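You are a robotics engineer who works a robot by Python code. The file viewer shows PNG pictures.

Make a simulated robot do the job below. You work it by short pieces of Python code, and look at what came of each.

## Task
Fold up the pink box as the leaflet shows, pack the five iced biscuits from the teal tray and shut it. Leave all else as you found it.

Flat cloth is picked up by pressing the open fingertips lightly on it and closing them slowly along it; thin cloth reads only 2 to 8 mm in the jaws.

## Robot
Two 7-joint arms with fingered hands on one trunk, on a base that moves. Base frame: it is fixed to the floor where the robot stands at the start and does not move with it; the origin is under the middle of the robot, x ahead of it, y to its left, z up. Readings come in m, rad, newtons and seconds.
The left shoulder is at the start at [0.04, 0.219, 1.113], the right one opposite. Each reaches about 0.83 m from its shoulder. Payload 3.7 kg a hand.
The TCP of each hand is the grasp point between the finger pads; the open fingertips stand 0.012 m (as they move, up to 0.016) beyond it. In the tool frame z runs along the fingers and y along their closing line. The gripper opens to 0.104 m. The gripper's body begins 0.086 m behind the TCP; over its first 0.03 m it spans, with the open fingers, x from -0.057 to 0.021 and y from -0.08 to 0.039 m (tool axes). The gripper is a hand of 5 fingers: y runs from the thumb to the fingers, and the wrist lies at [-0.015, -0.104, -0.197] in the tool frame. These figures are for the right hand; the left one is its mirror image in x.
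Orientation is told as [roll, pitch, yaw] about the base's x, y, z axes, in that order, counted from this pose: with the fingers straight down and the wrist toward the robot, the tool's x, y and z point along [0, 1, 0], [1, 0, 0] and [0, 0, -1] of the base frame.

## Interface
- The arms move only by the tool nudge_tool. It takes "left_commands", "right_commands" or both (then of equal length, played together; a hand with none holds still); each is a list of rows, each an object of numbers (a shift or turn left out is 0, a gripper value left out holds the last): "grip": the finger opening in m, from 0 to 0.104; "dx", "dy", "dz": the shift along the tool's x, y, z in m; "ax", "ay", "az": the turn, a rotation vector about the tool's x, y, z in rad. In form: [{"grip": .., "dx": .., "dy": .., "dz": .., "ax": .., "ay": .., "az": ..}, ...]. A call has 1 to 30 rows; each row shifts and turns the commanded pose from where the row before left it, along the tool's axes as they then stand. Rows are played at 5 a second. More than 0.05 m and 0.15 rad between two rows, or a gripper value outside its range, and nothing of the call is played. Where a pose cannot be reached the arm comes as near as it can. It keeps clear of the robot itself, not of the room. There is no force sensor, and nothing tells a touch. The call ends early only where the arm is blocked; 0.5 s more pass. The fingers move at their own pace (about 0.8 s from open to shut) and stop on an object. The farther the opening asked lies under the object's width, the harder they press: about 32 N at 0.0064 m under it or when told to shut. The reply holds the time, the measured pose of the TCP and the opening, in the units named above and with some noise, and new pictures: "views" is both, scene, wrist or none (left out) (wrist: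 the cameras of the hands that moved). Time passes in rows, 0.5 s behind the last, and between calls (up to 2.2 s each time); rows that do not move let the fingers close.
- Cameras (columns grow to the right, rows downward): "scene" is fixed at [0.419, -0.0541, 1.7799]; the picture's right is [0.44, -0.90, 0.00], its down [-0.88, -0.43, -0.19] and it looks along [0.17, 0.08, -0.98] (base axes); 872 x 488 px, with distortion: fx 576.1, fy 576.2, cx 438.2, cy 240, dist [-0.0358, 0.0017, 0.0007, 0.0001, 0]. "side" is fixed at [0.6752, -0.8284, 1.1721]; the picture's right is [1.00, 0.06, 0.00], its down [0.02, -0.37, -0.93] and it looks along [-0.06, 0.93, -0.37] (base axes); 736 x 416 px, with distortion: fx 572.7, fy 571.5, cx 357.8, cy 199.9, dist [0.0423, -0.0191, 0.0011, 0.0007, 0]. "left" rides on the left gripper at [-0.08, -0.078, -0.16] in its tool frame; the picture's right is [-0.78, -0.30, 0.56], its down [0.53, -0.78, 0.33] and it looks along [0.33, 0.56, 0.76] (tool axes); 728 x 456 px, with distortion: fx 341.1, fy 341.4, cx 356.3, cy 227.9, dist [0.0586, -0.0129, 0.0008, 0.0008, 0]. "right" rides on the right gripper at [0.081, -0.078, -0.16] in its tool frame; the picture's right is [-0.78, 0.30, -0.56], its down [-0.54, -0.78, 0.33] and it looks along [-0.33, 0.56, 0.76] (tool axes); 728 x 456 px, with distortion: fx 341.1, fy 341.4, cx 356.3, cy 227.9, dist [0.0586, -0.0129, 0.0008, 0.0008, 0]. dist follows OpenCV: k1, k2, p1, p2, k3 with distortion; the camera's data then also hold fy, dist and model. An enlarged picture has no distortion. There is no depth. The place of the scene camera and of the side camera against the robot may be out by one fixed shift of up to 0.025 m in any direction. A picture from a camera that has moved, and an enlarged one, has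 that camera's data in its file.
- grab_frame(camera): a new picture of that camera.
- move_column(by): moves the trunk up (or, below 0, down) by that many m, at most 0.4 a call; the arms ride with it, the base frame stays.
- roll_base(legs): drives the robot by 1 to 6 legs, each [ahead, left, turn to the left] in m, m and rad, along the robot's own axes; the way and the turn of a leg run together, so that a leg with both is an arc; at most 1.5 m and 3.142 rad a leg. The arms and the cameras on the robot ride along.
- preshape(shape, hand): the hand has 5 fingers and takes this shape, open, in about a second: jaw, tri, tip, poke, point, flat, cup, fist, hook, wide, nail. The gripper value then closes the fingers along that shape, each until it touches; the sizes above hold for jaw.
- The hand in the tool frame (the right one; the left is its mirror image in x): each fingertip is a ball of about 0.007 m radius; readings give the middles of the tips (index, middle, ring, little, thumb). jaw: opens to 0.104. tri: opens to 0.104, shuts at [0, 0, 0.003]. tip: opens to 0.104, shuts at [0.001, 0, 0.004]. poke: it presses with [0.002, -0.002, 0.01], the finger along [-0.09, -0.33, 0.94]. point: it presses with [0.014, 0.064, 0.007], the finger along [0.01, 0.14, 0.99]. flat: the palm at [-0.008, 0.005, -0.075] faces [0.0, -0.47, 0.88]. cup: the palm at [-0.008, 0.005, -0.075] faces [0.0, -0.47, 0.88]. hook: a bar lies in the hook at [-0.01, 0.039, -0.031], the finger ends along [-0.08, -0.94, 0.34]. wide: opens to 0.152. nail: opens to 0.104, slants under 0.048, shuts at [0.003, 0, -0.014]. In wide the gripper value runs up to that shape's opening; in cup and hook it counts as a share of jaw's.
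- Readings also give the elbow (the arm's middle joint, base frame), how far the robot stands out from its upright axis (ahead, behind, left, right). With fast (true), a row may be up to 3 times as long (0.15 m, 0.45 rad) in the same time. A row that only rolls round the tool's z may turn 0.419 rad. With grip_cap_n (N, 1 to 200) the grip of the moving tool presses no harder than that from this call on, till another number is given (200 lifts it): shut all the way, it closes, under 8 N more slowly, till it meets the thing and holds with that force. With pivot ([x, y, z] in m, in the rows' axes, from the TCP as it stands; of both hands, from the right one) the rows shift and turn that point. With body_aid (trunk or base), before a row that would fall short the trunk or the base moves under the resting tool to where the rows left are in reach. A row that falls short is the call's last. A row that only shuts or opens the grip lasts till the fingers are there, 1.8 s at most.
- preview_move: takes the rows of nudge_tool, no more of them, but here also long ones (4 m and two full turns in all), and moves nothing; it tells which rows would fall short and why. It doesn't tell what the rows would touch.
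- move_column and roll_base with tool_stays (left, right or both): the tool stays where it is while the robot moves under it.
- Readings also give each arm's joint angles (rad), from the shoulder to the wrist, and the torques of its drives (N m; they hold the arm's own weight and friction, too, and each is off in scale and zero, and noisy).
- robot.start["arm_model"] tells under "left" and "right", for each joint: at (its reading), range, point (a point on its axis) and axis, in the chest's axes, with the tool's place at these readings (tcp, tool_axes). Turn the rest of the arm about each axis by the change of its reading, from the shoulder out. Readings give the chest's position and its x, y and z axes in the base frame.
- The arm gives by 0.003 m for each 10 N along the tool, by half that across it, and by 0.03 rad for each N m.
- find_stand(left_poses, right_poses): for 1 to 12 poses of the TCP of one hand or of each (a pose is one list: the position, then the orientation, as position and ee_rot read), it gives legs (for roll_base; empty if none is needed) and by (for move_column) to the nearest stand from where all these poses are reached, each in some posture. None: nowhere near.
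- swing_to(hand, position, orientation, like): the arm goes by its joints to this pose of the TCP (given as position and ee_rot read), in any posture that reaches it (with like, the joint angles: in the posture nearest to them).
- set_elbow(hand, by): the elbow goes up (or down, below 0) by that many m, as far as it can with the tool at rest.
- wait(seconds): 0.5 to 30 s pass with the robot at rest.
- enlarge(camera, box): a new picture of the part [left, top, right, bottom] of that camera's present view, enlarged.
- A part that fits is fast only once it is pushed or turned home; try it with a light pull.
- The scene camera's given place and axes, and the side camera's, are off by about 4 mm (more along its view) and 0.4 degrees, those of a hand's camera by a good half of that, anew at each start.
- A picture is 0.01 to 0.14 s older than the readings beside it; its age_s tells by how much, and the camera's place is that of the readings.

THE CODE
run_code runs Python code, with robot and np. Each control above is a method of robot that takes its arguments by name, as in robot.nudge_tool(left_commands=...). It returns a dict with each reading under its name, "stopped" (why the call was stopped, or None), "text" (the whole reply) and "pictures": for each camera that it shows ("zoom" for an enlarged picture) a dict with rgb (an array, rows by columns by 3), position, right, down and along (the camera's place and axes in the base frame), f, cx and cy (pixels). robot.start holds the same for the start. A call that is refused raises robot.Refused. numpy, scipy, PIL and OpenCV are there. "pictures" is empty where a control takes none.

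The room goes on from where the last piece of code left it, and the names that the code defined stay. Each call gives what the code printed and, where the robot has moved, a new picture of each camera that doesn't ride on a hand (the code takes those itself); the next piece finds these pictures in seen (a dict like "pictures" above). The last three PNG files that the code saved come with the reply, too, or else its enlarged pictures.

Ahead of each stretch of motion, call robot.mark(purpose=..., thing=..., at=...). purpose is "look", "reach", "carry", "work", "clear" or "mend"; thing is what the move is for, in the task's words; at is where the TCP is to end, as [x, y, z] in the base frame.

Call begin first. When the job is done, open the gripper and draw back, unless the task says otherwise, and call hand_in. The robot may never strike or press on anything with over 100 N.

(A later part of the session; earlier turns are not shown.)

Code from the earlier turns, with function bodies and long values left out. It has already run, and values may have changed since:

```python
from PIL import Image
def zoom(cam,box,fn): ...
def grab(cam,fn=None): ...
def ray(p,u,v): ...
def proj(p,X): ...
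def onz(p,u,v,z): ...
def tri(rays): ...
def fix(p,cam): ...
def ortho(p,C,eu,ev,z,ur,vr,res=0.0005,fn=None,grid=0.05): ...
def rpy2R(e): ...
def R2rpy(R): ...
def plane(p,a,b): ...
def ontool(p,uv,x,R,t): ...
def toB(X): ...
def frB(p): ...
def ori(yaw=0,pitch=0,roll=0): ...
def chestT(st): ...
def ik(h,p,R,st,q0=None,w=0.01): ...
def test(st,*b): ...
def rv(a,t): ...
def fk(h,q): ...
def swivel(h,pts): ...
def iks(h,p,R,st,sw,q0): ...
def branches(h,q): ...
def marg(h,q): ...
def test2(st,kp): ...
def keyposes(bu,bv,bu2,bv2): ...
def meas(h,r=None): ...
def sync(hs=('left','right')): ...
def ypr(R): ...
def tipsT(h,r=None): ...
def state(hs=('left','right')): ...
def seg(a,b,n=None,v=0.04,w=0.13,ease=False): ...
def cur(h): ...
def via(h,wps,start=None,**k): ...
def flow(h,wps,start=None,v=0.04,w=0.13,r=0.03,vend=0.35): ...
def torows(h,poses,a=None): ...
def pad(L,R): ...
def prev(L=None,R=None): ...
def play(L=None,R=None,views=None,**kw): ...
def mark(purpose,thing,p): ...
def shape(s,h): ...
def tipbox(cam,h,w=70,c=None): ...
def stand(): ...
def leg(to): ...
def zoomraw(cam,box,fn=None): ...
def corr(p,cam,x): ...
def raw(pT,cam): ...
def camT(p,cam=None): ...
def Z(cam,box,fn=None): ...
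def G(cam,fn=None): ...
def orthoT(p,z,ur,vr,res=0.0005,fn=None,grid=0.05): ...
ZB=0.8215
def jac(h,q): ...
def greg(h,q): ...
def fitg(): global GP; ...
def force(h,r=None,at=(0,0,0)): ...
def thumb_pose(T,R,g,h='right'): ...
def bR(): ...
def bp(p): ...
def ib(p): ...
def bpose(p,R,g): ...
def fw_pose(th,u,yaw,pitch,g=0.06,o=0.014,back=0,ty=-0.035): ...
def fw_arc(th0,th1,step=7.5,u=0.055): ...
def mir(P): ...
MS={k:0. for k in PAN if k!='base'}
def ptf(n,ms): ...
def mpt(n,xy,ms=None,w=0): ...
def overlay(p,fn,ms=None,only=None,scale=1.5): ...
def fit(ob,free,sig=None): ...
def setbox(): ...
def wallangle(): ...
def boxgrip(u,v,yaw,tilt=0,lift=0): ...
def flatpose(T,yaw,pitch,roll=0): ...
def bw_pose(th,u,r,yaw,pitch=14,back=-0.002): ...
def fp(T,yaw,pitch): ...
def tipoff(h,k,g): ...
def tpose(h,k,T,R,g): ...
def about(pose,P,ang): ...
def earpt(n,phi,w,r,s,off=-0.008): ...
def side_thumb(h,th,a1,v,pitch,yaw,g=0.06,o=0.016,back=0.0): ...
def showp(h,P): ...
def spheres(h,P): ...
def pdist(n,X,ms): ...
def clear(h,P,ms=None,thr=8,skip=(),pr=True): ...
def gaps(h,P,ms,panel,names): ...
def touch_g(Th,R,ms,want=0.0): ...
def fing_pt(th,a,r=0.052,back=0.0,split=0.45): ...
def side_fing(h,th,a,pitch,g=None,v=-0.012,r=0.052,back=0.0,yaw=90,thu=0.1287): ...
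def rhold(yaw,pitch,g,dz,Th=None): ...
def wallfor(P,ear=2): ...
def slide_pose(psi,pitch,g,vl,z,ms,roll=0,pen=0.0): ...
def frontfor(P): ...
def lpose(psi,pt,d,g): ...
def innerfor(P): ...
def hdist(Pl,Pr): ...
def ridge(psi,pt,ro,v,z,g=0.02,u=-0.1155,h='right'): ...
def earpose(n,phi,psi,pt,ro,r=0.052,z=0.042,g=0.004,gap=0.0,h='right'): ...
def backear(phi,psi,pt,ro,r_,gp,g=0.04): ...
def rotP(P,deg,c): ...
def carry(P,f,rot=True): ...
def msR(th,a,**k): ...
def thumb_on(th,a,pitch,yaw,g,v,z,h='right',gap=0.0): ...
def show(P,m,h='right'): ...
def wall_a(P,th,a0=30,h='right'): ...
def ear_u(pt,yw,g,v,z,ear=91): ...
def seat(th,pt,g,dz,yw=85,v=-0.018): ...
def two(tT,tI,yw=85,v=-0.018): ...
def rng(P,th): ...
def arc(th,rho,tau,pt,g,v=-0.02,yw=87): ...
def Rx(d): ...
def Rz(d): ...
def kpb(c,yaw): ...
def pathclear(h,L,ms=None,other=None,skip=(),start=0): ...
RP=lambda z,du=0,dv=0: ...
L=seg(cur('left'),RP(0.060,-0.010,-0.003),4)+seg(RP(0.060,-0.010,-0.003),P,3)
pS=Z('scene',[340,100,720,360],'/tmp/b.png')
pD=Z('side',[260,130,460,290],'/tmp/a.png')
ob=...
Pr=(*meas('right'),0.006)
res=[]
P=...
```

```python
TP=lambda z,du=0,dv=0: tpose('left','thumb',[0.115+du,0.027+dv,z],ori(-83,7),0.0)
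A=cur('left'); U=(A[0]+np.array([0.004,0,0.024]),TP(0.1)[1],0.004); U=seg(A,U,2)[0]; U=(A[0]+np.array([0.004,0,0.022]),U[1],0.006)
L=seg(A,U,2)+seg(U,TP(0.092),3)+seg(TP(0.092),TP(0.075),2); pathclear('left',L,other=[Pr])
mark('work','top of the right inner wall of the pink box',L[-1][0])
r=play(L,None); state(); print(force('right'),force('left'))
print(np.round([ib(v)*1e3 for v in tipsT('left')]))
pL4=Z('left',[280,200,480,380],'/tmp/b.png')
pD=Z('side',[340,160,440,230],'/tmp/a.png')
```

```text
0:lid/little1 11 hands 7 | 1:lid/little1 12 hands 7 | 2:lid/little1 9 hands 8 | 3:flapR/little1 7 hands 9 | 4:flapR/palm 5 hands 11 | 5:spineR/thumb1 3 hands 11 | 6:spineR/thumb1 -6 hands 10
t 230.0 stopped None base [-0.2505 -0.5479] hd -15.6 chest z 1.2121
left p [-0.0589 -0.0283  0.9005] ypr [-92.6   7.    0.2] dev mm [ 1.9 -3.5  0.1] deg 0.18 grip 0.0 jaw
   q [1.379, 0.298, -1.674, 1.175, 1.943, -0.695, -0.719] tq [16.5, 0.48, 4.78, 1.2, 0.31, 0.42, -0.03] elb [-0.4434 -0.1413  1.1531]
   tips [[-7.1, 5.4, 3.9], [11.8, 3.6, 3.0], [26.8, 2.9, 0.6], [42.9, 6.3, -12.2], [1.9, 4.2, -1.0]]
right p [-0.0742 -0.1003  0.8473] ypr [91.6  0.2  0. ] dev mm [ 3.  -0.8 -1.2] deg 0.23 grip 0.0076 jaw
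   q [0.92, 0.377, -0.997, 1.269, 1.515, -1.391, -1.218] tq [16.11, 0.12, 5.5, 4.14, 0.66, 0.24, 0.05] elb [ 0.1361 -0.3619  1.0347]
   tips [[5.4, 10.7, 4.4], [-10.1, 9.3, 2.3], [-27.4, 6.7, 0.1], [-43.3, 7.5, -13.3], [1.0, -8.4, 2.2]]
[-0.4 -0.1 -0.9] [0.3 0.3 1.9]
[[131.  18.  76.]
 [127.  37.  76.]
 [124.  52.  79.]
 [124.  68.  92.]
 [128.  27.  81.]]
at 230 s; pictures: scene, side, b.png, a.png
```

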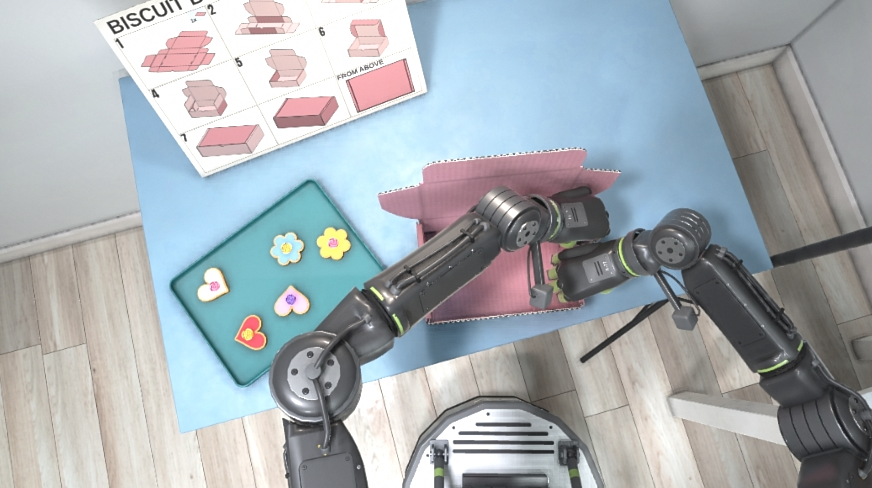

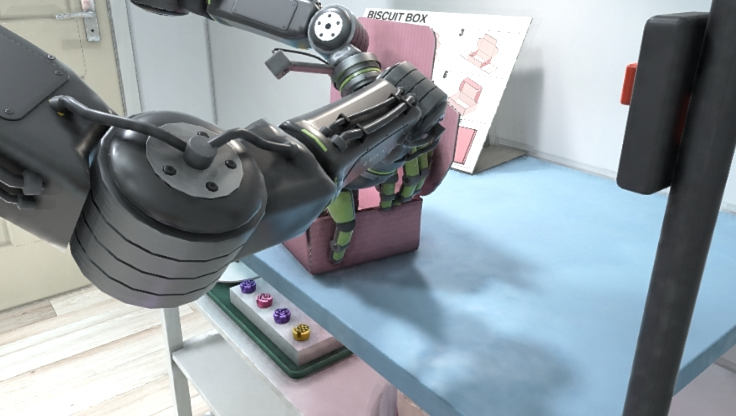

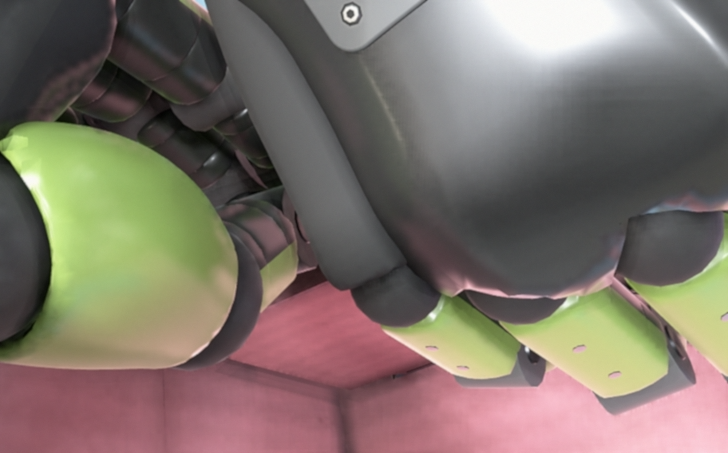

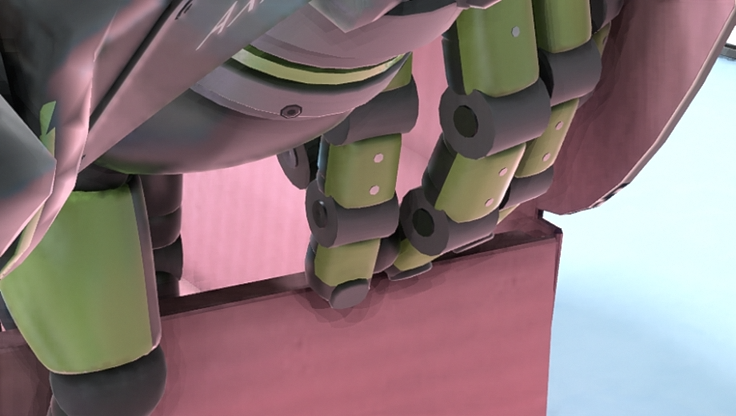

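```python
def TP(z,du=0,dv=0):
    R=ori(-88,4); return bpose(np.array([0.115+du,0.030+dv,z])-R@np.array([0.0023,0.0045,0.0035]),R,0.0)
A=cur('left'); U=(A[0]+np.array([0,0,0.011]),A[1],0.0)
L=[U]+seg(U,TP(0.087),2)+seg(TP(0.087),TP(0.075,-0.001),2); pathclear('left',L,other=[Pr],skip=('sideR','spineR','innerR','earBR'))
mark('work','top of the right inner wall of the pink box',L[-1][0])
r=play(L,None); state(); print(force('right'),force('left'))
print(np.round([ib(v)*1e3 for v in tipsT('left')]))
pL4=Z('left',[280,200,480,380],'/tmp/b.png')
pD=Z('side',[340,160,440,230],'/tmp/a.png')
```

```text
0:flapR/palm 4 hands 10 | 1:flapR/palm 5 hands 10 | 2:flapR/palm 5 hands 8 | 3:flapR/palm 5 hands 8 | 4:flapR/palm 4 hands 9
t 231.4 stopped None base [-0.2505 -0.5479] hd -15.6 chest z 1.2111
left p [-0.0706 -0.0258  0.9033] ypr [-97.7   4.1   0. ] dev mm [ 2.6 -2.7  3.6] deg 0.16 grip 0.0 jaw
   q [1.391, 0.279, -1.662, 1.112, 1.997, -0.812, -0.838] tq [14.71, 1.05, 3.19, -0.01, -0.31, 0.41, -0.18] elb [-0.4359 -0.1382  1.1536]
   tips [[-7.1, 3.5, 3.9], [11.8, 3.6, 3.0], [27.8, 3.8, -0.1], [41.2, 5.1, -11.5], [1.2, 3.9, 0.0]]
right p [-0.0735 -0.0998  0.8456] ypr [91.4  0.1 -0.1] dev mm [ 3.7 -0.4 -2.9] deg 0.21 grip 0.0069 jaw
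   q [0.92, 0.377, -0.997, 1.267, 1.513, -1.391, -1.218] tq [15.9, -0.68, 5.49, 4.26, 1.09, 0.1, 0.06] elb [ 0.1337 -0.3592  1.0361]
   tips [[5.4, 10.7, 4.4], [-10.1, 9.3, 2.3], [-27.4, 6.7, 0.1], [-43.3, 7.5, -13.3], [0.0, -9.6, 1.2]]
[ 0.8  0.9 -1.6] [-0.4 -2.1  7.1]
[[116.  18.  78.]
 [116.  37.  79.]
 [115.  53.  82.]
 [115.  67.  94.]
 [116.  27.  82.]]
at 231 s; pictures: scene, side, b.png, a.png
```

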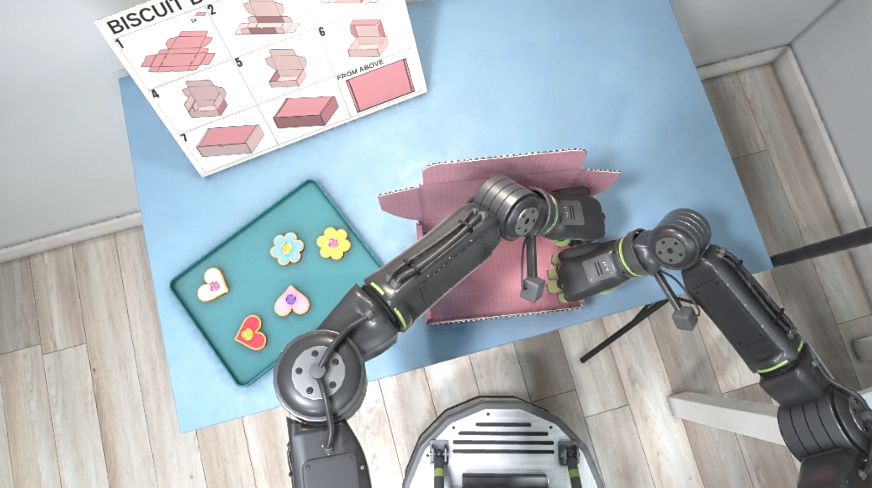

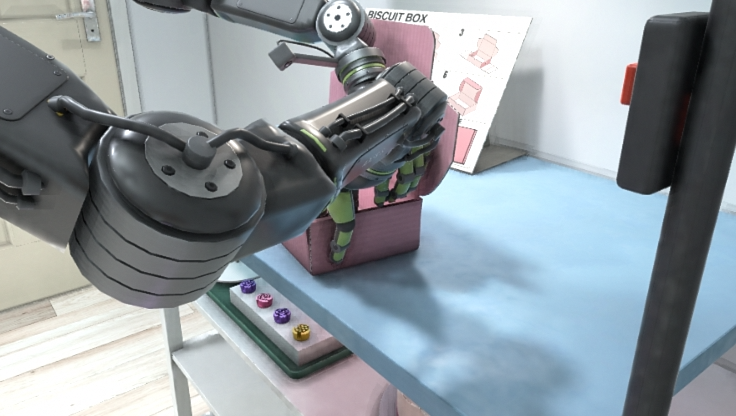

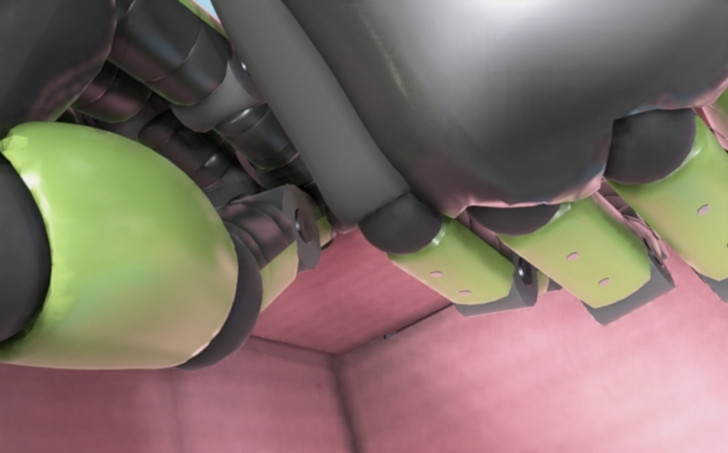

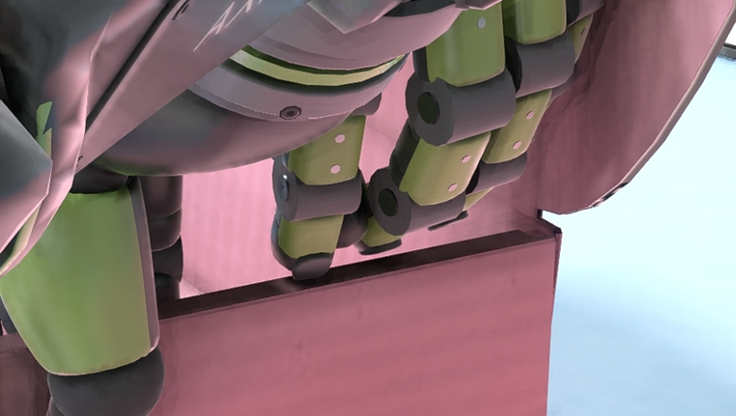

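```python
A=cur('right'); Lr=seg(A,(A[0]+np.array([0.001,0,-0.006]),A[1],0.0),4)
P=TP(0.060,-0.0045,-0.001)
mark('work','top of the right inner wall of the pink box',P[0])
rows={'left_commands':torows('left',seg(cur('left'),P,4))}
r=play(seg(cur('left'),P,4),Lr); state(); print(force('right'),force('left'))
print(np.round([ib(v)*1e3 for v in tipsT('left')]))
pL4=Z('left',[360,305,450,365],'/tmp/b.png')
pD=Z('side',[340,160,440,230],'/tmp/a.png')
```

```text
t 232.7 stopped None base [-0.2504 -0.5478] hd -15.7 chest z 1.2117
left p [-0.0684 -0.0249  0.9026] ypr [-97.7   5.1   0.1] dev mm [ 8.4 -1.4 17.9] deg 1.11 grip 0.0 jaw
   q [1.372, 0.279, -1.641, 1.093, 2.002, -0.81, -0.864] tq [4.42, 3.34, -5.73, -0.28, -2.13, -1.73, -0.3] elb [-0.4368 -0.1413  1.1492]
   tips [[-6.5, 0.8, 2.8], [11.9, 2.8, 3.2], [27.8, 3.8, -0.1], [41.2, 5.1, -11.5], [1.5, 6.0, -0.8]]
right p [-0.0738 -0.1018  0.8453] ypr [91.7  0.4 -0.2] dev mm [ 2.4 -2.4  2.8] deg 0.47 grip 0.0082 jaw
   q [0.92, 0.367, -0.995, 1.243, 1.517, -1.389, -1.237] tq [13.0, -0.22, 3.55, 2.77, 0.17, 0.3, -0.06] elb [ 0.1306 -0.3568  1.0386]
   tips [[5.4, 10.7, 4.4], [-10.1, 9.3, 2.3], [-27.4, 6.7, 0.1], [-43.3, 7.5, -13.3], [0.0, -9.6, 1.2]]
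[ 1.2 -0.9  6.5] [ 3.1 -0.6 27.3]
[[116.  20.  78.]
 [117.  39.  78.]
 [117.  54.  82.]
 [117.  68.  93.]
 [120.  28.  82.]]
at 233 s; pictures: scene, side, b.png, a.png
```

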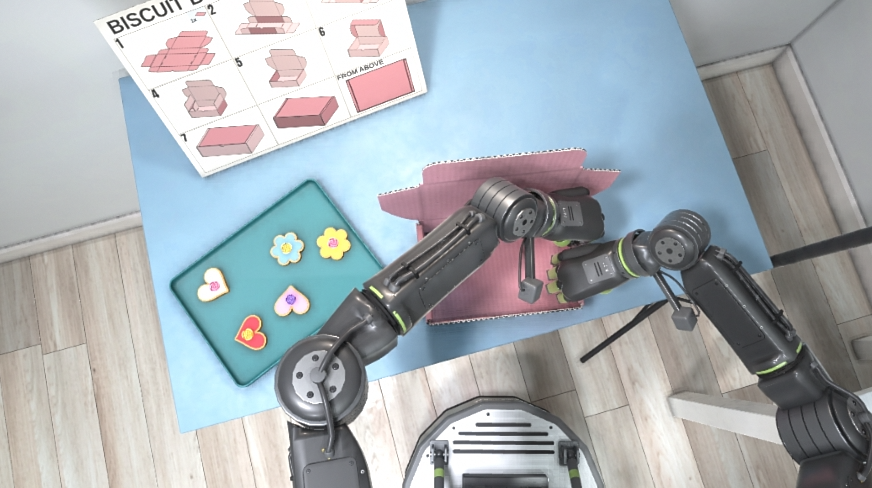

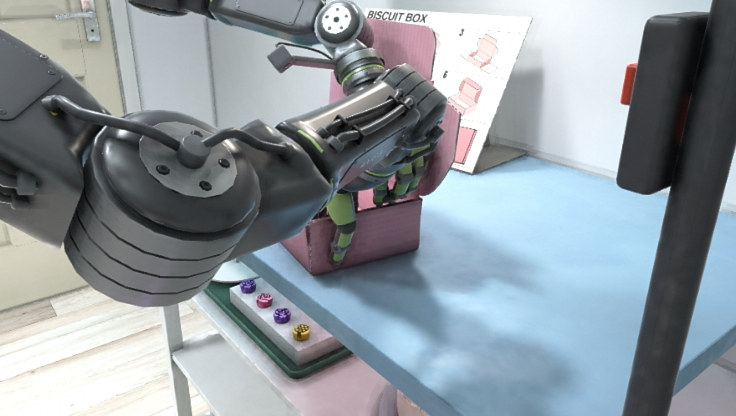

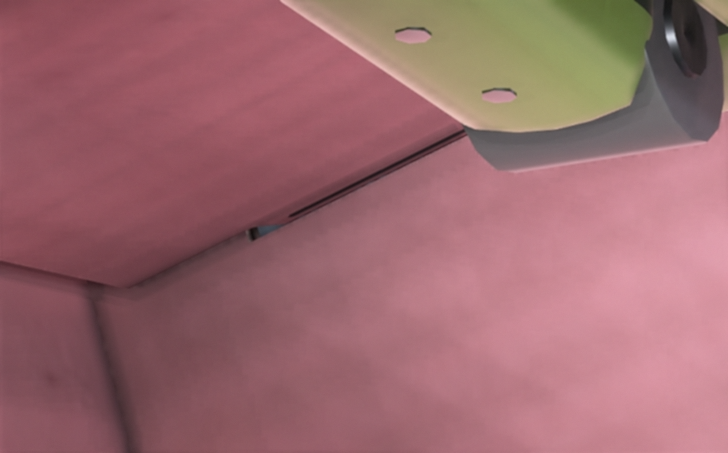

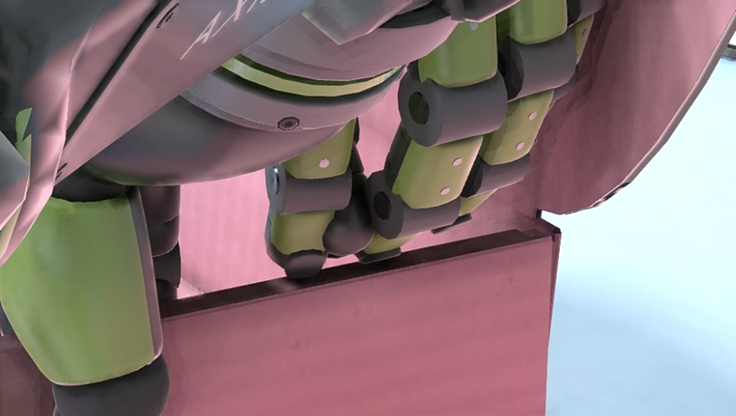

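```python
A=cur('right'); Lr=seg(A,(A[0]+np.array([0,0,-0.003]),A[1],0.0),3)
P=TP(0.049,-0.007,-0.002)
mark('work','top of the right inner wall of the pink box',P[0])
r=play(seg(cur('left'),P,3),Lr); state(); print(force('right'),force('left'))
print(np.round([ib(v)*1e3 for v in tipsT('left')]))
pL4=Z('left',[360,305,450,365],'/tmp/b.png')
pD=Z('side',[340,160,440,230],'/tmp/a.png')
pR2=Z('right',[400,80,580,220],'/tmp/c.png')
```

```text
t 234.4 stopped None base [-0.2506 -0.5478] hd -15.6 chest z 1.2105
left p [-0.0735 -0.0245  0.8968] ypr [-97.4   5.3   0.9] dev mm [ 5.9 -0.5 23.1] deg 1.55 grip 0.0 jaw
   q [1.36, 0.288, -1.639, 1.1, 1.99, -0.794, -0.873] tq [-0.62, -0.05, -7.37, 0.51, -1.93, -1.76, -0.3] elb [-0.4411 -0.14    1.1456]
   tips [[-6.0, -0.1, 3.4], [10.2, 1.8, 1.7], [27.4, 2.7, -0.5], [41.9, 5.9, -12.3], [-0.6, 10.3, -2.4]]
right p [-0.0746 -0.1007  0.842 ] ypr [91.5  0.1 -0.3] dev mm [ 1.6 -1.3  2.5] deg 0.32 grip 0.0098 jaw
   q [0.92, 0.365, -0.997, 1.236, 1.513, -1.388, -1.239] tq [11.05, -0.71, 2.04, 2.97, 0.19, 0.35, -0.02] elb [ 0.1296 -0.3572  1.0371]
   tips [[4.2, 10.6, 2.7], [-10.1, 8.2, 1.6], [-27.4, 6.7, 0.1], [-43.3, 7.5, -13.3], [0.4, -10.2, 1.4]]
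[ 3.5 -0.5 10.3] [-3.1  1.1 35.8]
[[110.  20.  72.]
 [111.  36.  74.]
 [111.  53.  76.]
 [112.  68.  89.]
 [119.  26.  79.]]
at 234 s; pictures: scene, side, b.png, a.png, c.png
```

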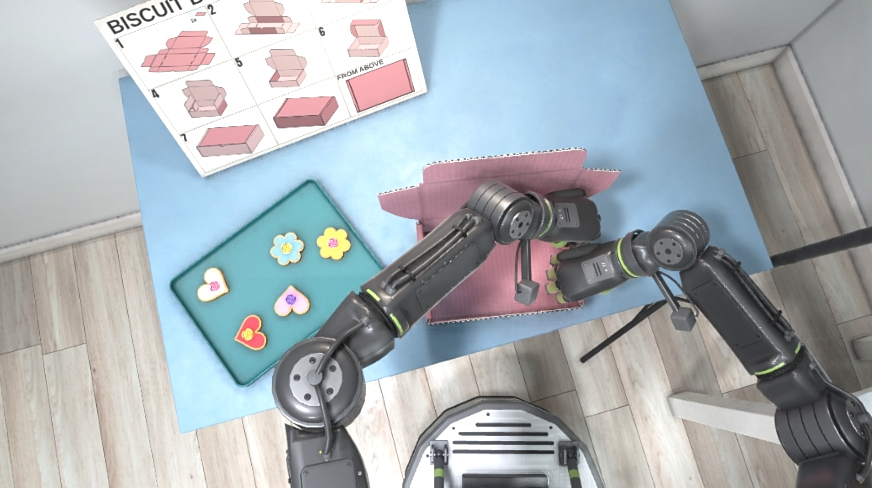

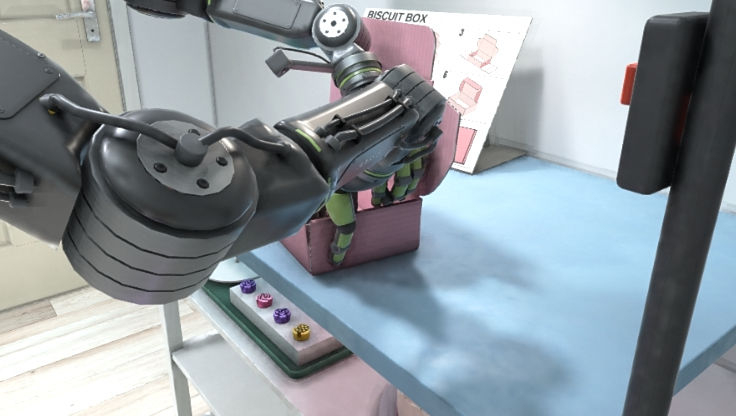

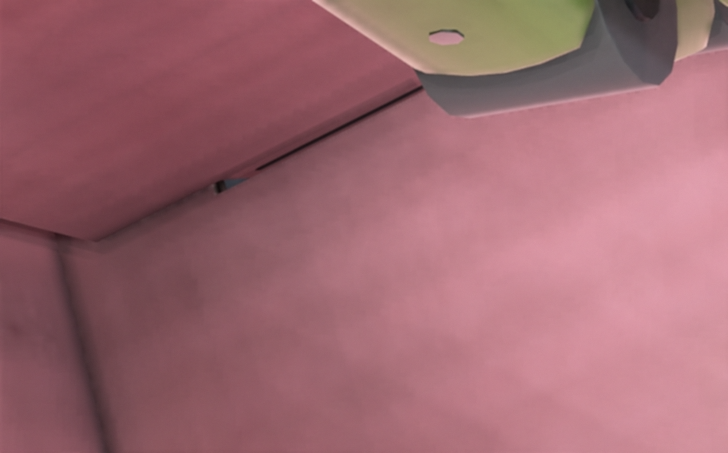

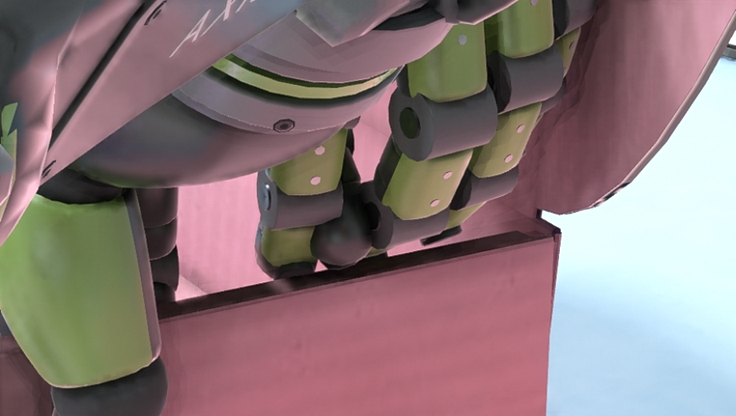

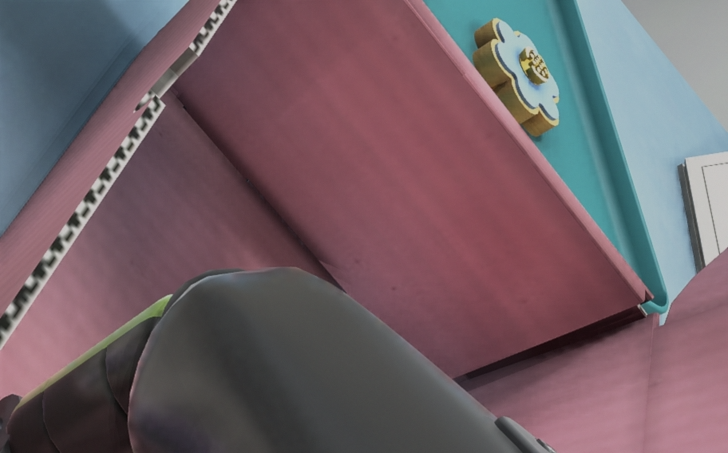

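```python
pR2=Z('right',[430,100,490,160],'/tmp/a.png')
pL4=Z('left',[365,315,425,352],'/tmp/b.png')
pS2=Z('scene',[400,205,470,255],'/tmp/c.png')
print(ib(pR2['position']),ib(pL4['position']))
```

```text
[ 0.2121 -0.113   0.1841] [ 0.022  -0.0568  0.223 ]
at 234 s; pictures: a.png, b.png, c.png
```

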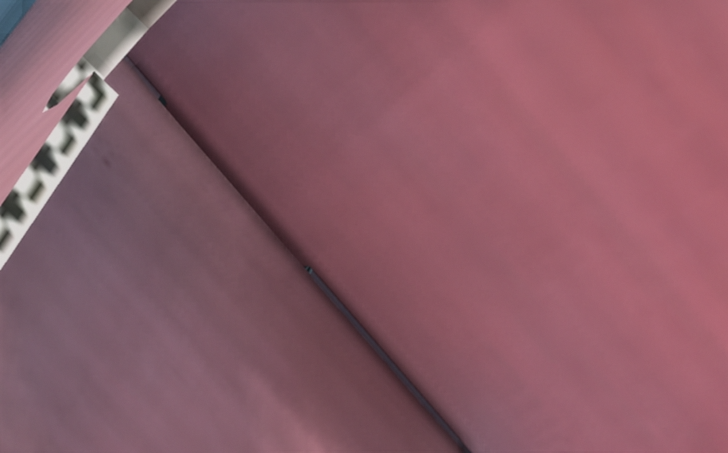

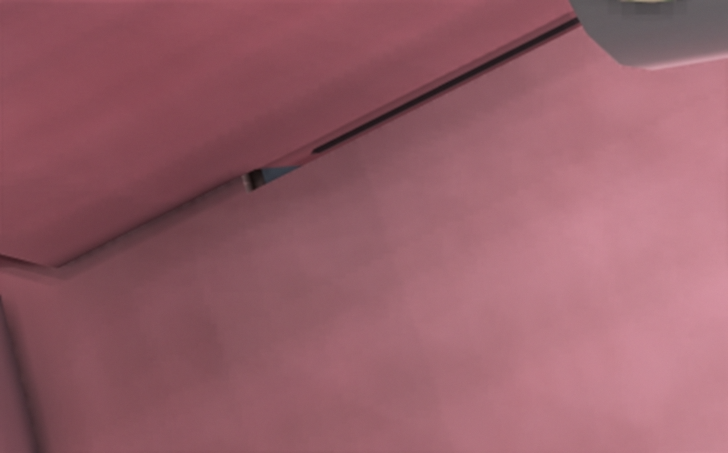

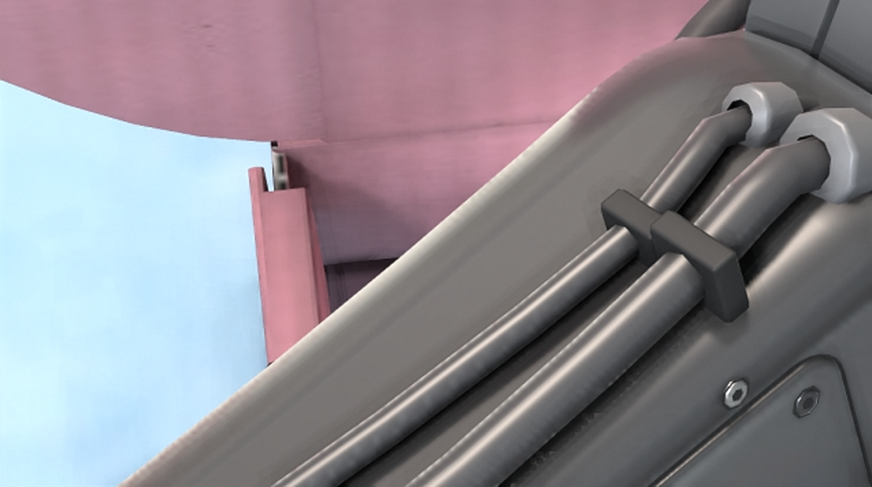

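```python
P=TP(0.041,-0.010,-0.003)
mark('work','top of the right inner wall of the pink box',P[0])
r=play(seg(cur('left'),P,3),[cur('right')],grip_cap_n=32); state(); print(force('right'),force('left'))
print(np.round([ib(v)*1e3 for v in tipsT('left')]))
pL4=Z('left',[365,315,425,352],'/tmp/b.png')
pD=Z('side',[340,160,440,230],'/tmp/a.png')
```

```text
t 235.5 stopped None base [-0.2504 -0.5478] hd -15.6 chest z 1.2105
left p [-0.0742 -0.0231  0.8964] ypr [-97.2   6.1   1.1] dev mm [ 8.3  1.4 30.7] deg 2.37 grip 0.0 jaw
   q [1.347, 0.297, -1.627, 1.101, 1.991, -0.787, -0.887] tq [-7.19, 0.61, -12.37, 0.46, -2.82, -3.09, -0.36] elb [-0.4399 -0.1452  1.1426]
   tips [[-7.1, 1.1, 3.2], [9.0, 1.9, 1.6], [27.4, 2.7, -0.5], [41.9, 5.9, -12.3], [-1.1, 11.5, -3.1]]
right p [-0.0742 -0.1005  0.842 ] ypr [91.4  0.2 -0.4] dev mm [ 1.9 -1.   2.5] deg 0.48 grip 0.0063 jaw
   q [0.92, 0.363, -0.997, 1.234, 1.511, -1.388, -1.241] tq [10.36, -1.46, 2.07, 2.82, 0.62, -0.26, 0.05] elb [ 0.1296 -0.3572  1.0371]
   tips [[4.8, 10.4, 4.2], [-12.1, 7.2, 1.4], [-27.1, 5.5, -0.8], [-42.0, 5.7, -12.9], [-0.5, -9.7, 0.6]]
[3.6 2.3 9.2] [-1.9  2.8 47.6]
[[110.  20.  72.]
 [110.  36.  74.]
 [110.  55.  76.]
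 [111.  69.  89.]
 [119.  27.  79.]]
at 236 s; pictures: scene, side, b.png, a.png
```

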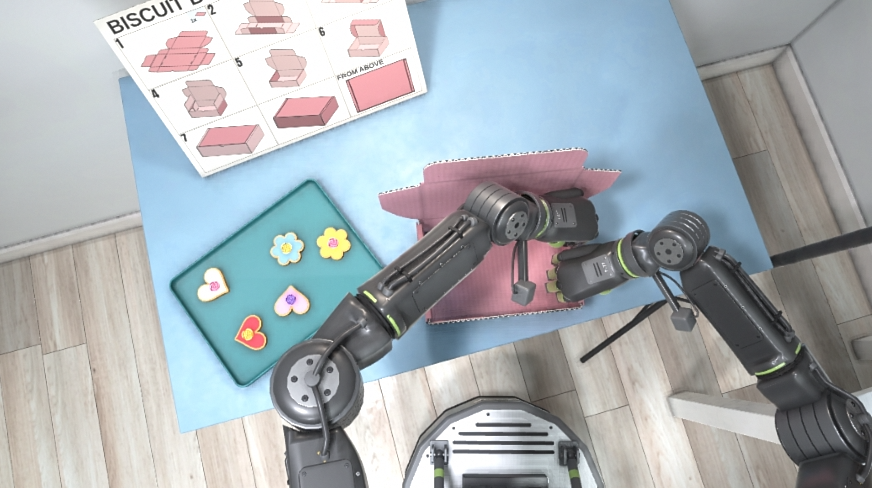

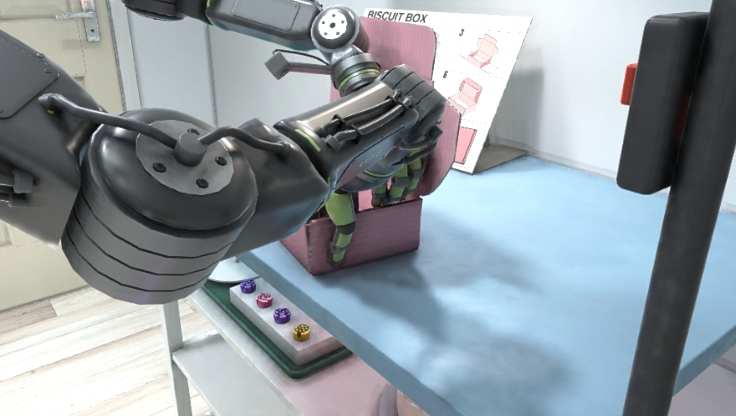

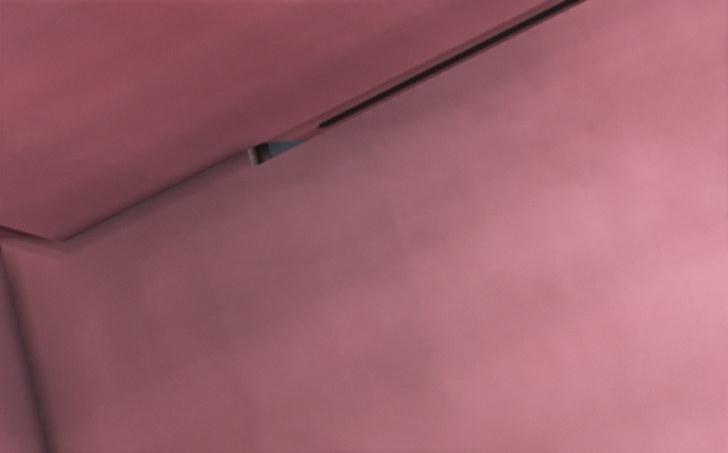

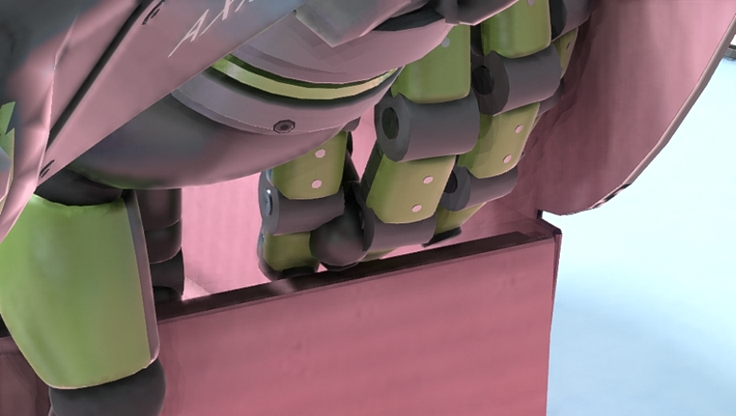

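```python
pB=Z('scene',[160,175,400,395],'/tmp/a.png')
pB1=Z('scene',[255,210,365,330],'/tmp/b.png')
pB2=Z('scene',[180,255,290,365],'/tmp/c.png')
```

```text
at 236 s; pictures: a.png, b.png, c.png
```

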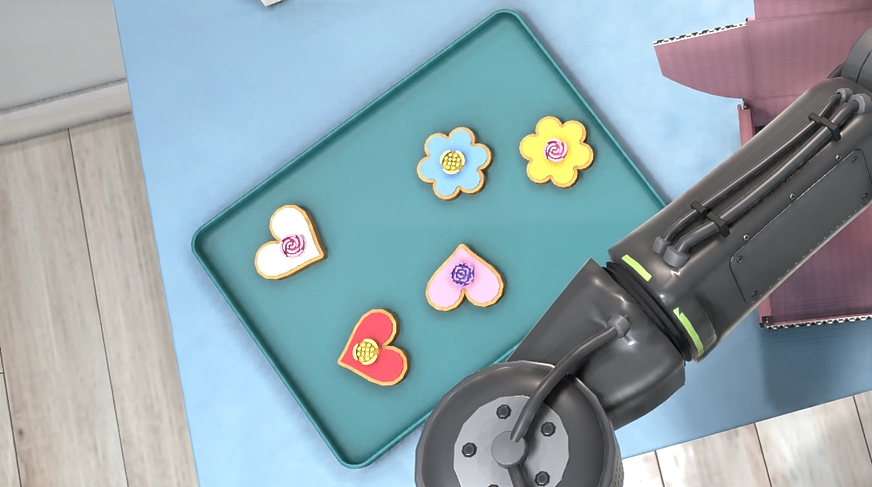

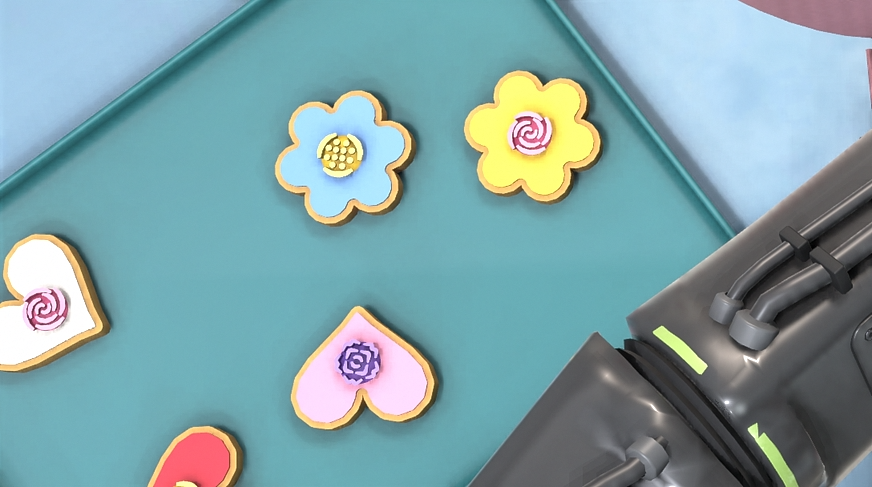

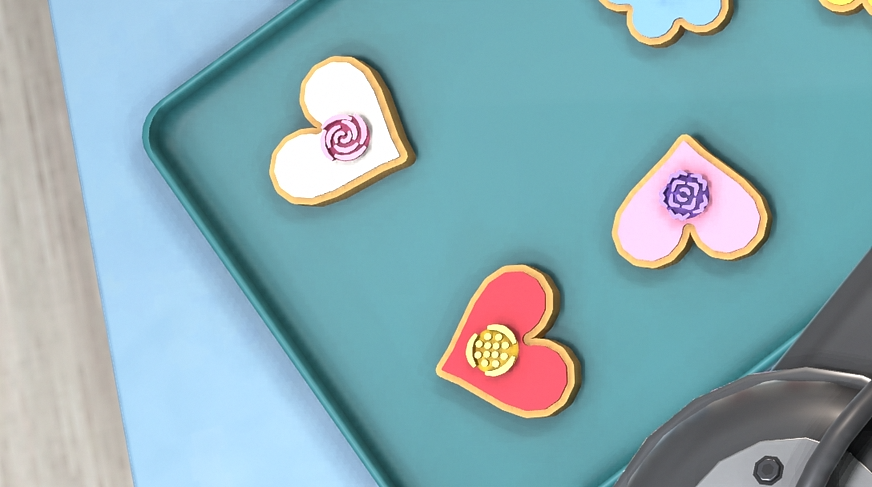

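```python
import cv2
def outline(p,c,z,half=0.04,res=0.00025):
    us=np.arange(c[0]-half,c[0]+half,res); vs=np.arange(c[1]-half,c[1]+half,res); U,V=np.meshgrid(us,vs)
    X=np.stack([U.ravel(),V.ravel(),np.full(U.size,z)],1); q=proj(p,X).astype(np.float32)
    I=cv2.remap(p['rgb'],q[:,0].reshape(U.shape),q[:,1].reshape(U.shape),cv2.INTER_LINEAR).astype(int)
    m=((I[...,0]>I[...,2]+25)&(I[...,0]>150)).astype(np.uint8); m=cv2.morphologyEx(m,cv2.MORPH_CLOSE,np.ones((3,3),np.uint8))
    cs,_=cv2.findContours(m,cv2.RETR_EXTERNAL,cv2.CHAIN_APPROX_NONE); C=max(cs,key=cv2.contourArea)[:,0,:]
    return np.stack([us[C[:,0]],vs[C[:,1]]],1),I
ZT=ZB+0.013
BIS={'yellow':(pB1,(-0.432,0.078)),'blue':(pB1,(-0.508,0.089)),'pink':(pB1,(-0.521,0.002)),'red':(pB2,(-0.596,-0.031)),'white':(pB2,(-0.640,0.063))}
OUT={}; ims=[]
for k,(p,c) in BIS.items():
    C,I=outline(p,c,ZT); M=cv2.moments(C.astype(np.float32)*1000); cen=np.array([M['m10'],M['m01']])/M['m00']/1000; OUT[k]=(cen,C-cen)
    d=C-cen; r=np.hypot(*d.T); a=np.degrees(np.arctan2(d[:,1],d[:,0]))
    ph=np.degrees(np.angle((r*np.exp(6j*np.radians(a))).sum()))/6
    print(k,np.round(cen,4),'area',round(M['m00']),'rmin %.1f at %.0f rmax %.1f at %.0f'%(r.min()*1e3,a[r.argmin()],r.max()*1e3,a[r.argmax()]),'petal phase %.1f'%ph)
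    I=np.ascontiguousarray(I.astype(np.uint8)); 
    for q in ((C-np.array(c)+0.04)/0.00025).astype(int): I[q[1],q[0]]=(0,0,255)
    ims.append(I[::-1])
Image.fromarray(np.hstack([i[:320,:320] for i in ims])).save('/tmp/a.png')
```

```text
yellow [-0.4334  0.0785] area 2123 rmin 21.1 at -55 rmax 28.4 at -83 petal phase -28.0
blue [-0.5099  0.0901] area 2120 rmin 21.1 at -90 rmax 28.5 at -118 petal phase 1.3
pink [-0.5218  0.0009] area 1817 rmin 9.5 at -98 rmax 29.8 at -164 petal phase -1.3
red [-0.5957 -0.0308] area 1813 rmin 9.4 at 3 rmax 29.8 at -62 petal phase -29.4
white [-0.6422  0.0622] area 1814 rmin 9.4 at 146 rmax 29.8 at 82 petal phase 19.1
at 236 s; pictures: a.png
```

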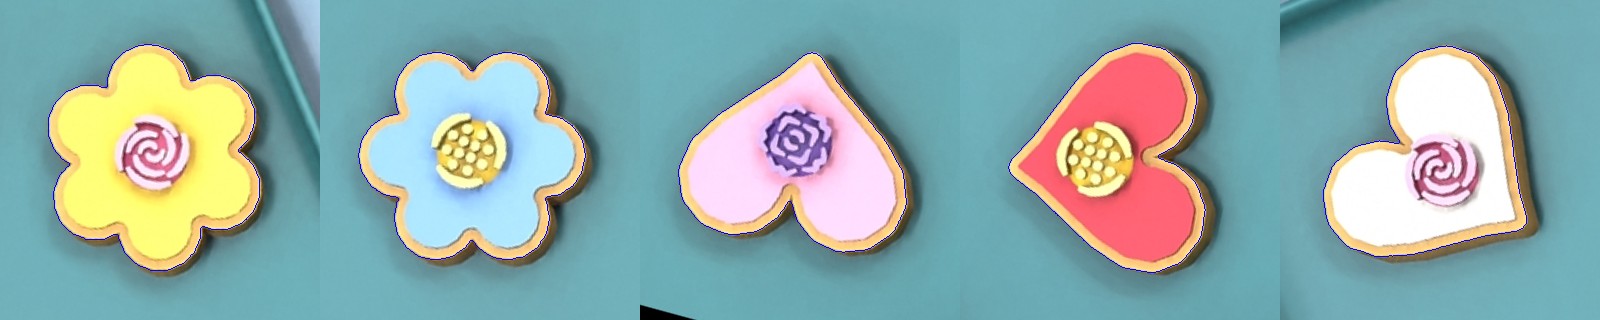

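```python
A=cur('left'); U=TP(0.098,-0.008,-0.004); U=(U[0],U[1],0.004)
V1=bpose([-0.12,-0.01,0.13],ori(-62,14),0.05)
L=seg(A,U,3)+flow('left',[bpose([0.06,0.015,0.125],ori(-82,8),0.02),V1],start=U,v=0.042,w=0.12,r=0.025)
Ar=cur('right'); Lr=seg(Ar,(Ar[0]+np.array([0,0,0.005]),Ar[1],0.0),3)
pathclear('left',L,other=[Pr],start=2); rr=prev(L,Lr)
if 'every row' in rr['text']:
    mark('reach','yellow flower biscuit',[-0.4334,0.0785,ZB+0.0135])
    r=play(L,Lr,grip_cap_n=14); state(); print(force('right'),force('left'))
    pL=G('left','/tmp/a.png')
    MSx=dict(MS); q=proj(pL,np.array([mpt('base',(112,40)),mpt('base',(112,-40))])); print(q,ib(pL['position']))
```

```text
2:flapR/palm 10 hands 5 | 3:lid/little1 15 hands 5 | 4:lid/little1 20 hands 18 | 5:lid/little1 25 hands 47 | 6:lid/little1 29 hands 81 | 7:lid/little1 32 hands 117 | 8:lid/little1 35 hands 143 | 9:flapL/little1 37 hands 159
every row is in reach
left fingertips at the last pose, as now bent (base frame): [[0.494, 0.008, 0.95], [0.503, 0.021, 0.951], [0.513, 0.037, 0.953], [0.52, 0.049, 0.966], [0.504, 0.009, 0.959]]
right fingertips at the last pose, as now bent (base frame): [[0.579, -0.203, 0.838], [0.593, -0.193, 0.841], [0.606, -0.185, 0.843], [0.616, -0.174, 0.855], [0.595, -0.214, 0.841]]
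t 238.6 stopped None base [-0.2505 -0.5479] hd -15.6 chest z 1.2137
left p [-0.3039 -0.0236  0.9528] ypr [-71.6  13.9  -0.1] dev mm [ 1.7 -1.8  1.3] deg 0.15 grip 0.0494 jaw
   q [1.442, 1.122, -1.716, 1.831, 1.859, -0.496, -0.527] tq [12.27, 1.42, 5.54, 1.67, 0.15, 0.96, 0.03] elb [-0.6796 -0.2317  1.1927]
   tips [[-5.8, 31.8, 3.7], [11.4, 31.2, 4.2], [26.7, 31.9, 0.4], [42.0, 35.0, -11.6], [0.5, -32.8, 3.0]]
right p [-0.0751 -0.0992  0.8444] ypr [91.6  0.1  0.1] dev mm [ 1.1  0.2 -0.1] deg 0.16 grip 0.0066 jaw
   q [0.916, 0.368, -0.997, 1.248, 1.511, -1.388, -1.232] tq [14.24, -0.25, 4.23, 3.37, 0.36, 0.3, -0.03] elb [ 0.1305 -0.3618  1.042 ]
   tips [[5.6, 11.2, 3.8], [-10.3, 8.1, 1.4], [-27.6, 5.5, 0.9], [-41.9, 6.5, -12.9], [0.0, -10.5, 2.6]]
[ 0.8 -0.7  3.8] [-1.  -0.4  0.9]
[[437.8063 154.7342]
 [508.6595 131.8696]] [-0.1805 -0.1336  0.2647]
at 239 s; pictures: scene, side, a.png
```

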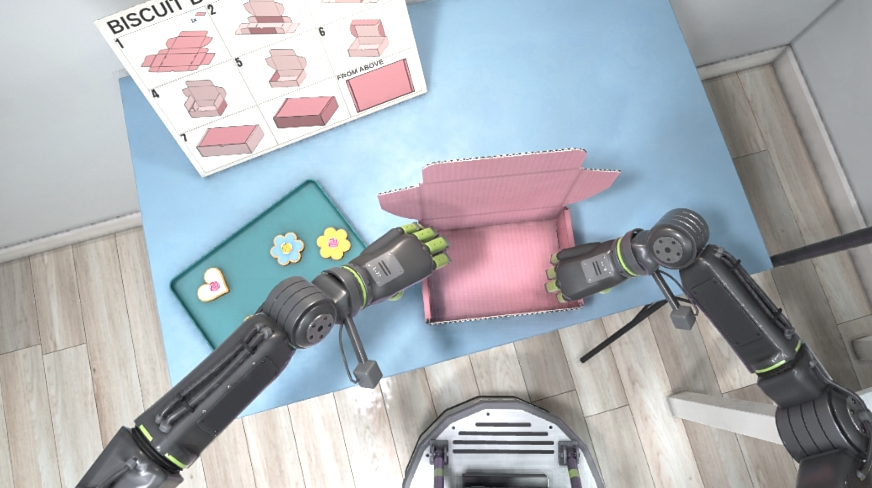

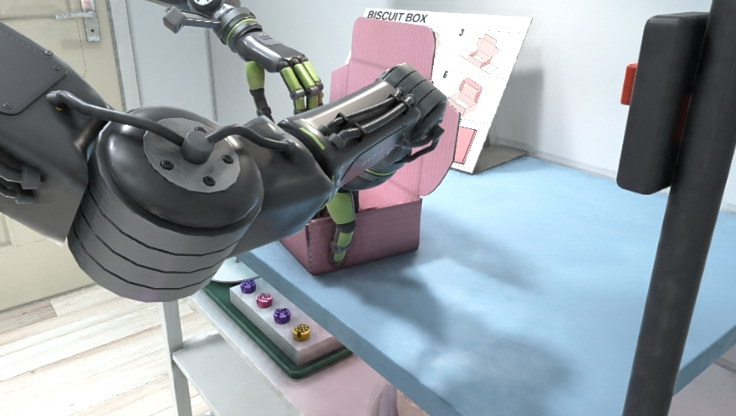

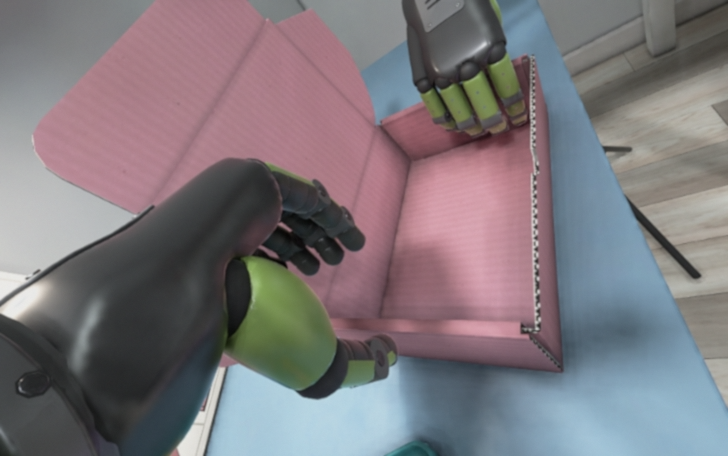

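```python
pL4=Z('left',[405,130,475,174],'/tmp/a.png')
pS2=Z('scene',[530,200,600,260],'/tmp/b.png')
pS3=Z('scene',[395,205,475,335],'/tmp/c.png')
```

```text
at 239 s; pictures: a.png, b.png, c.png
```

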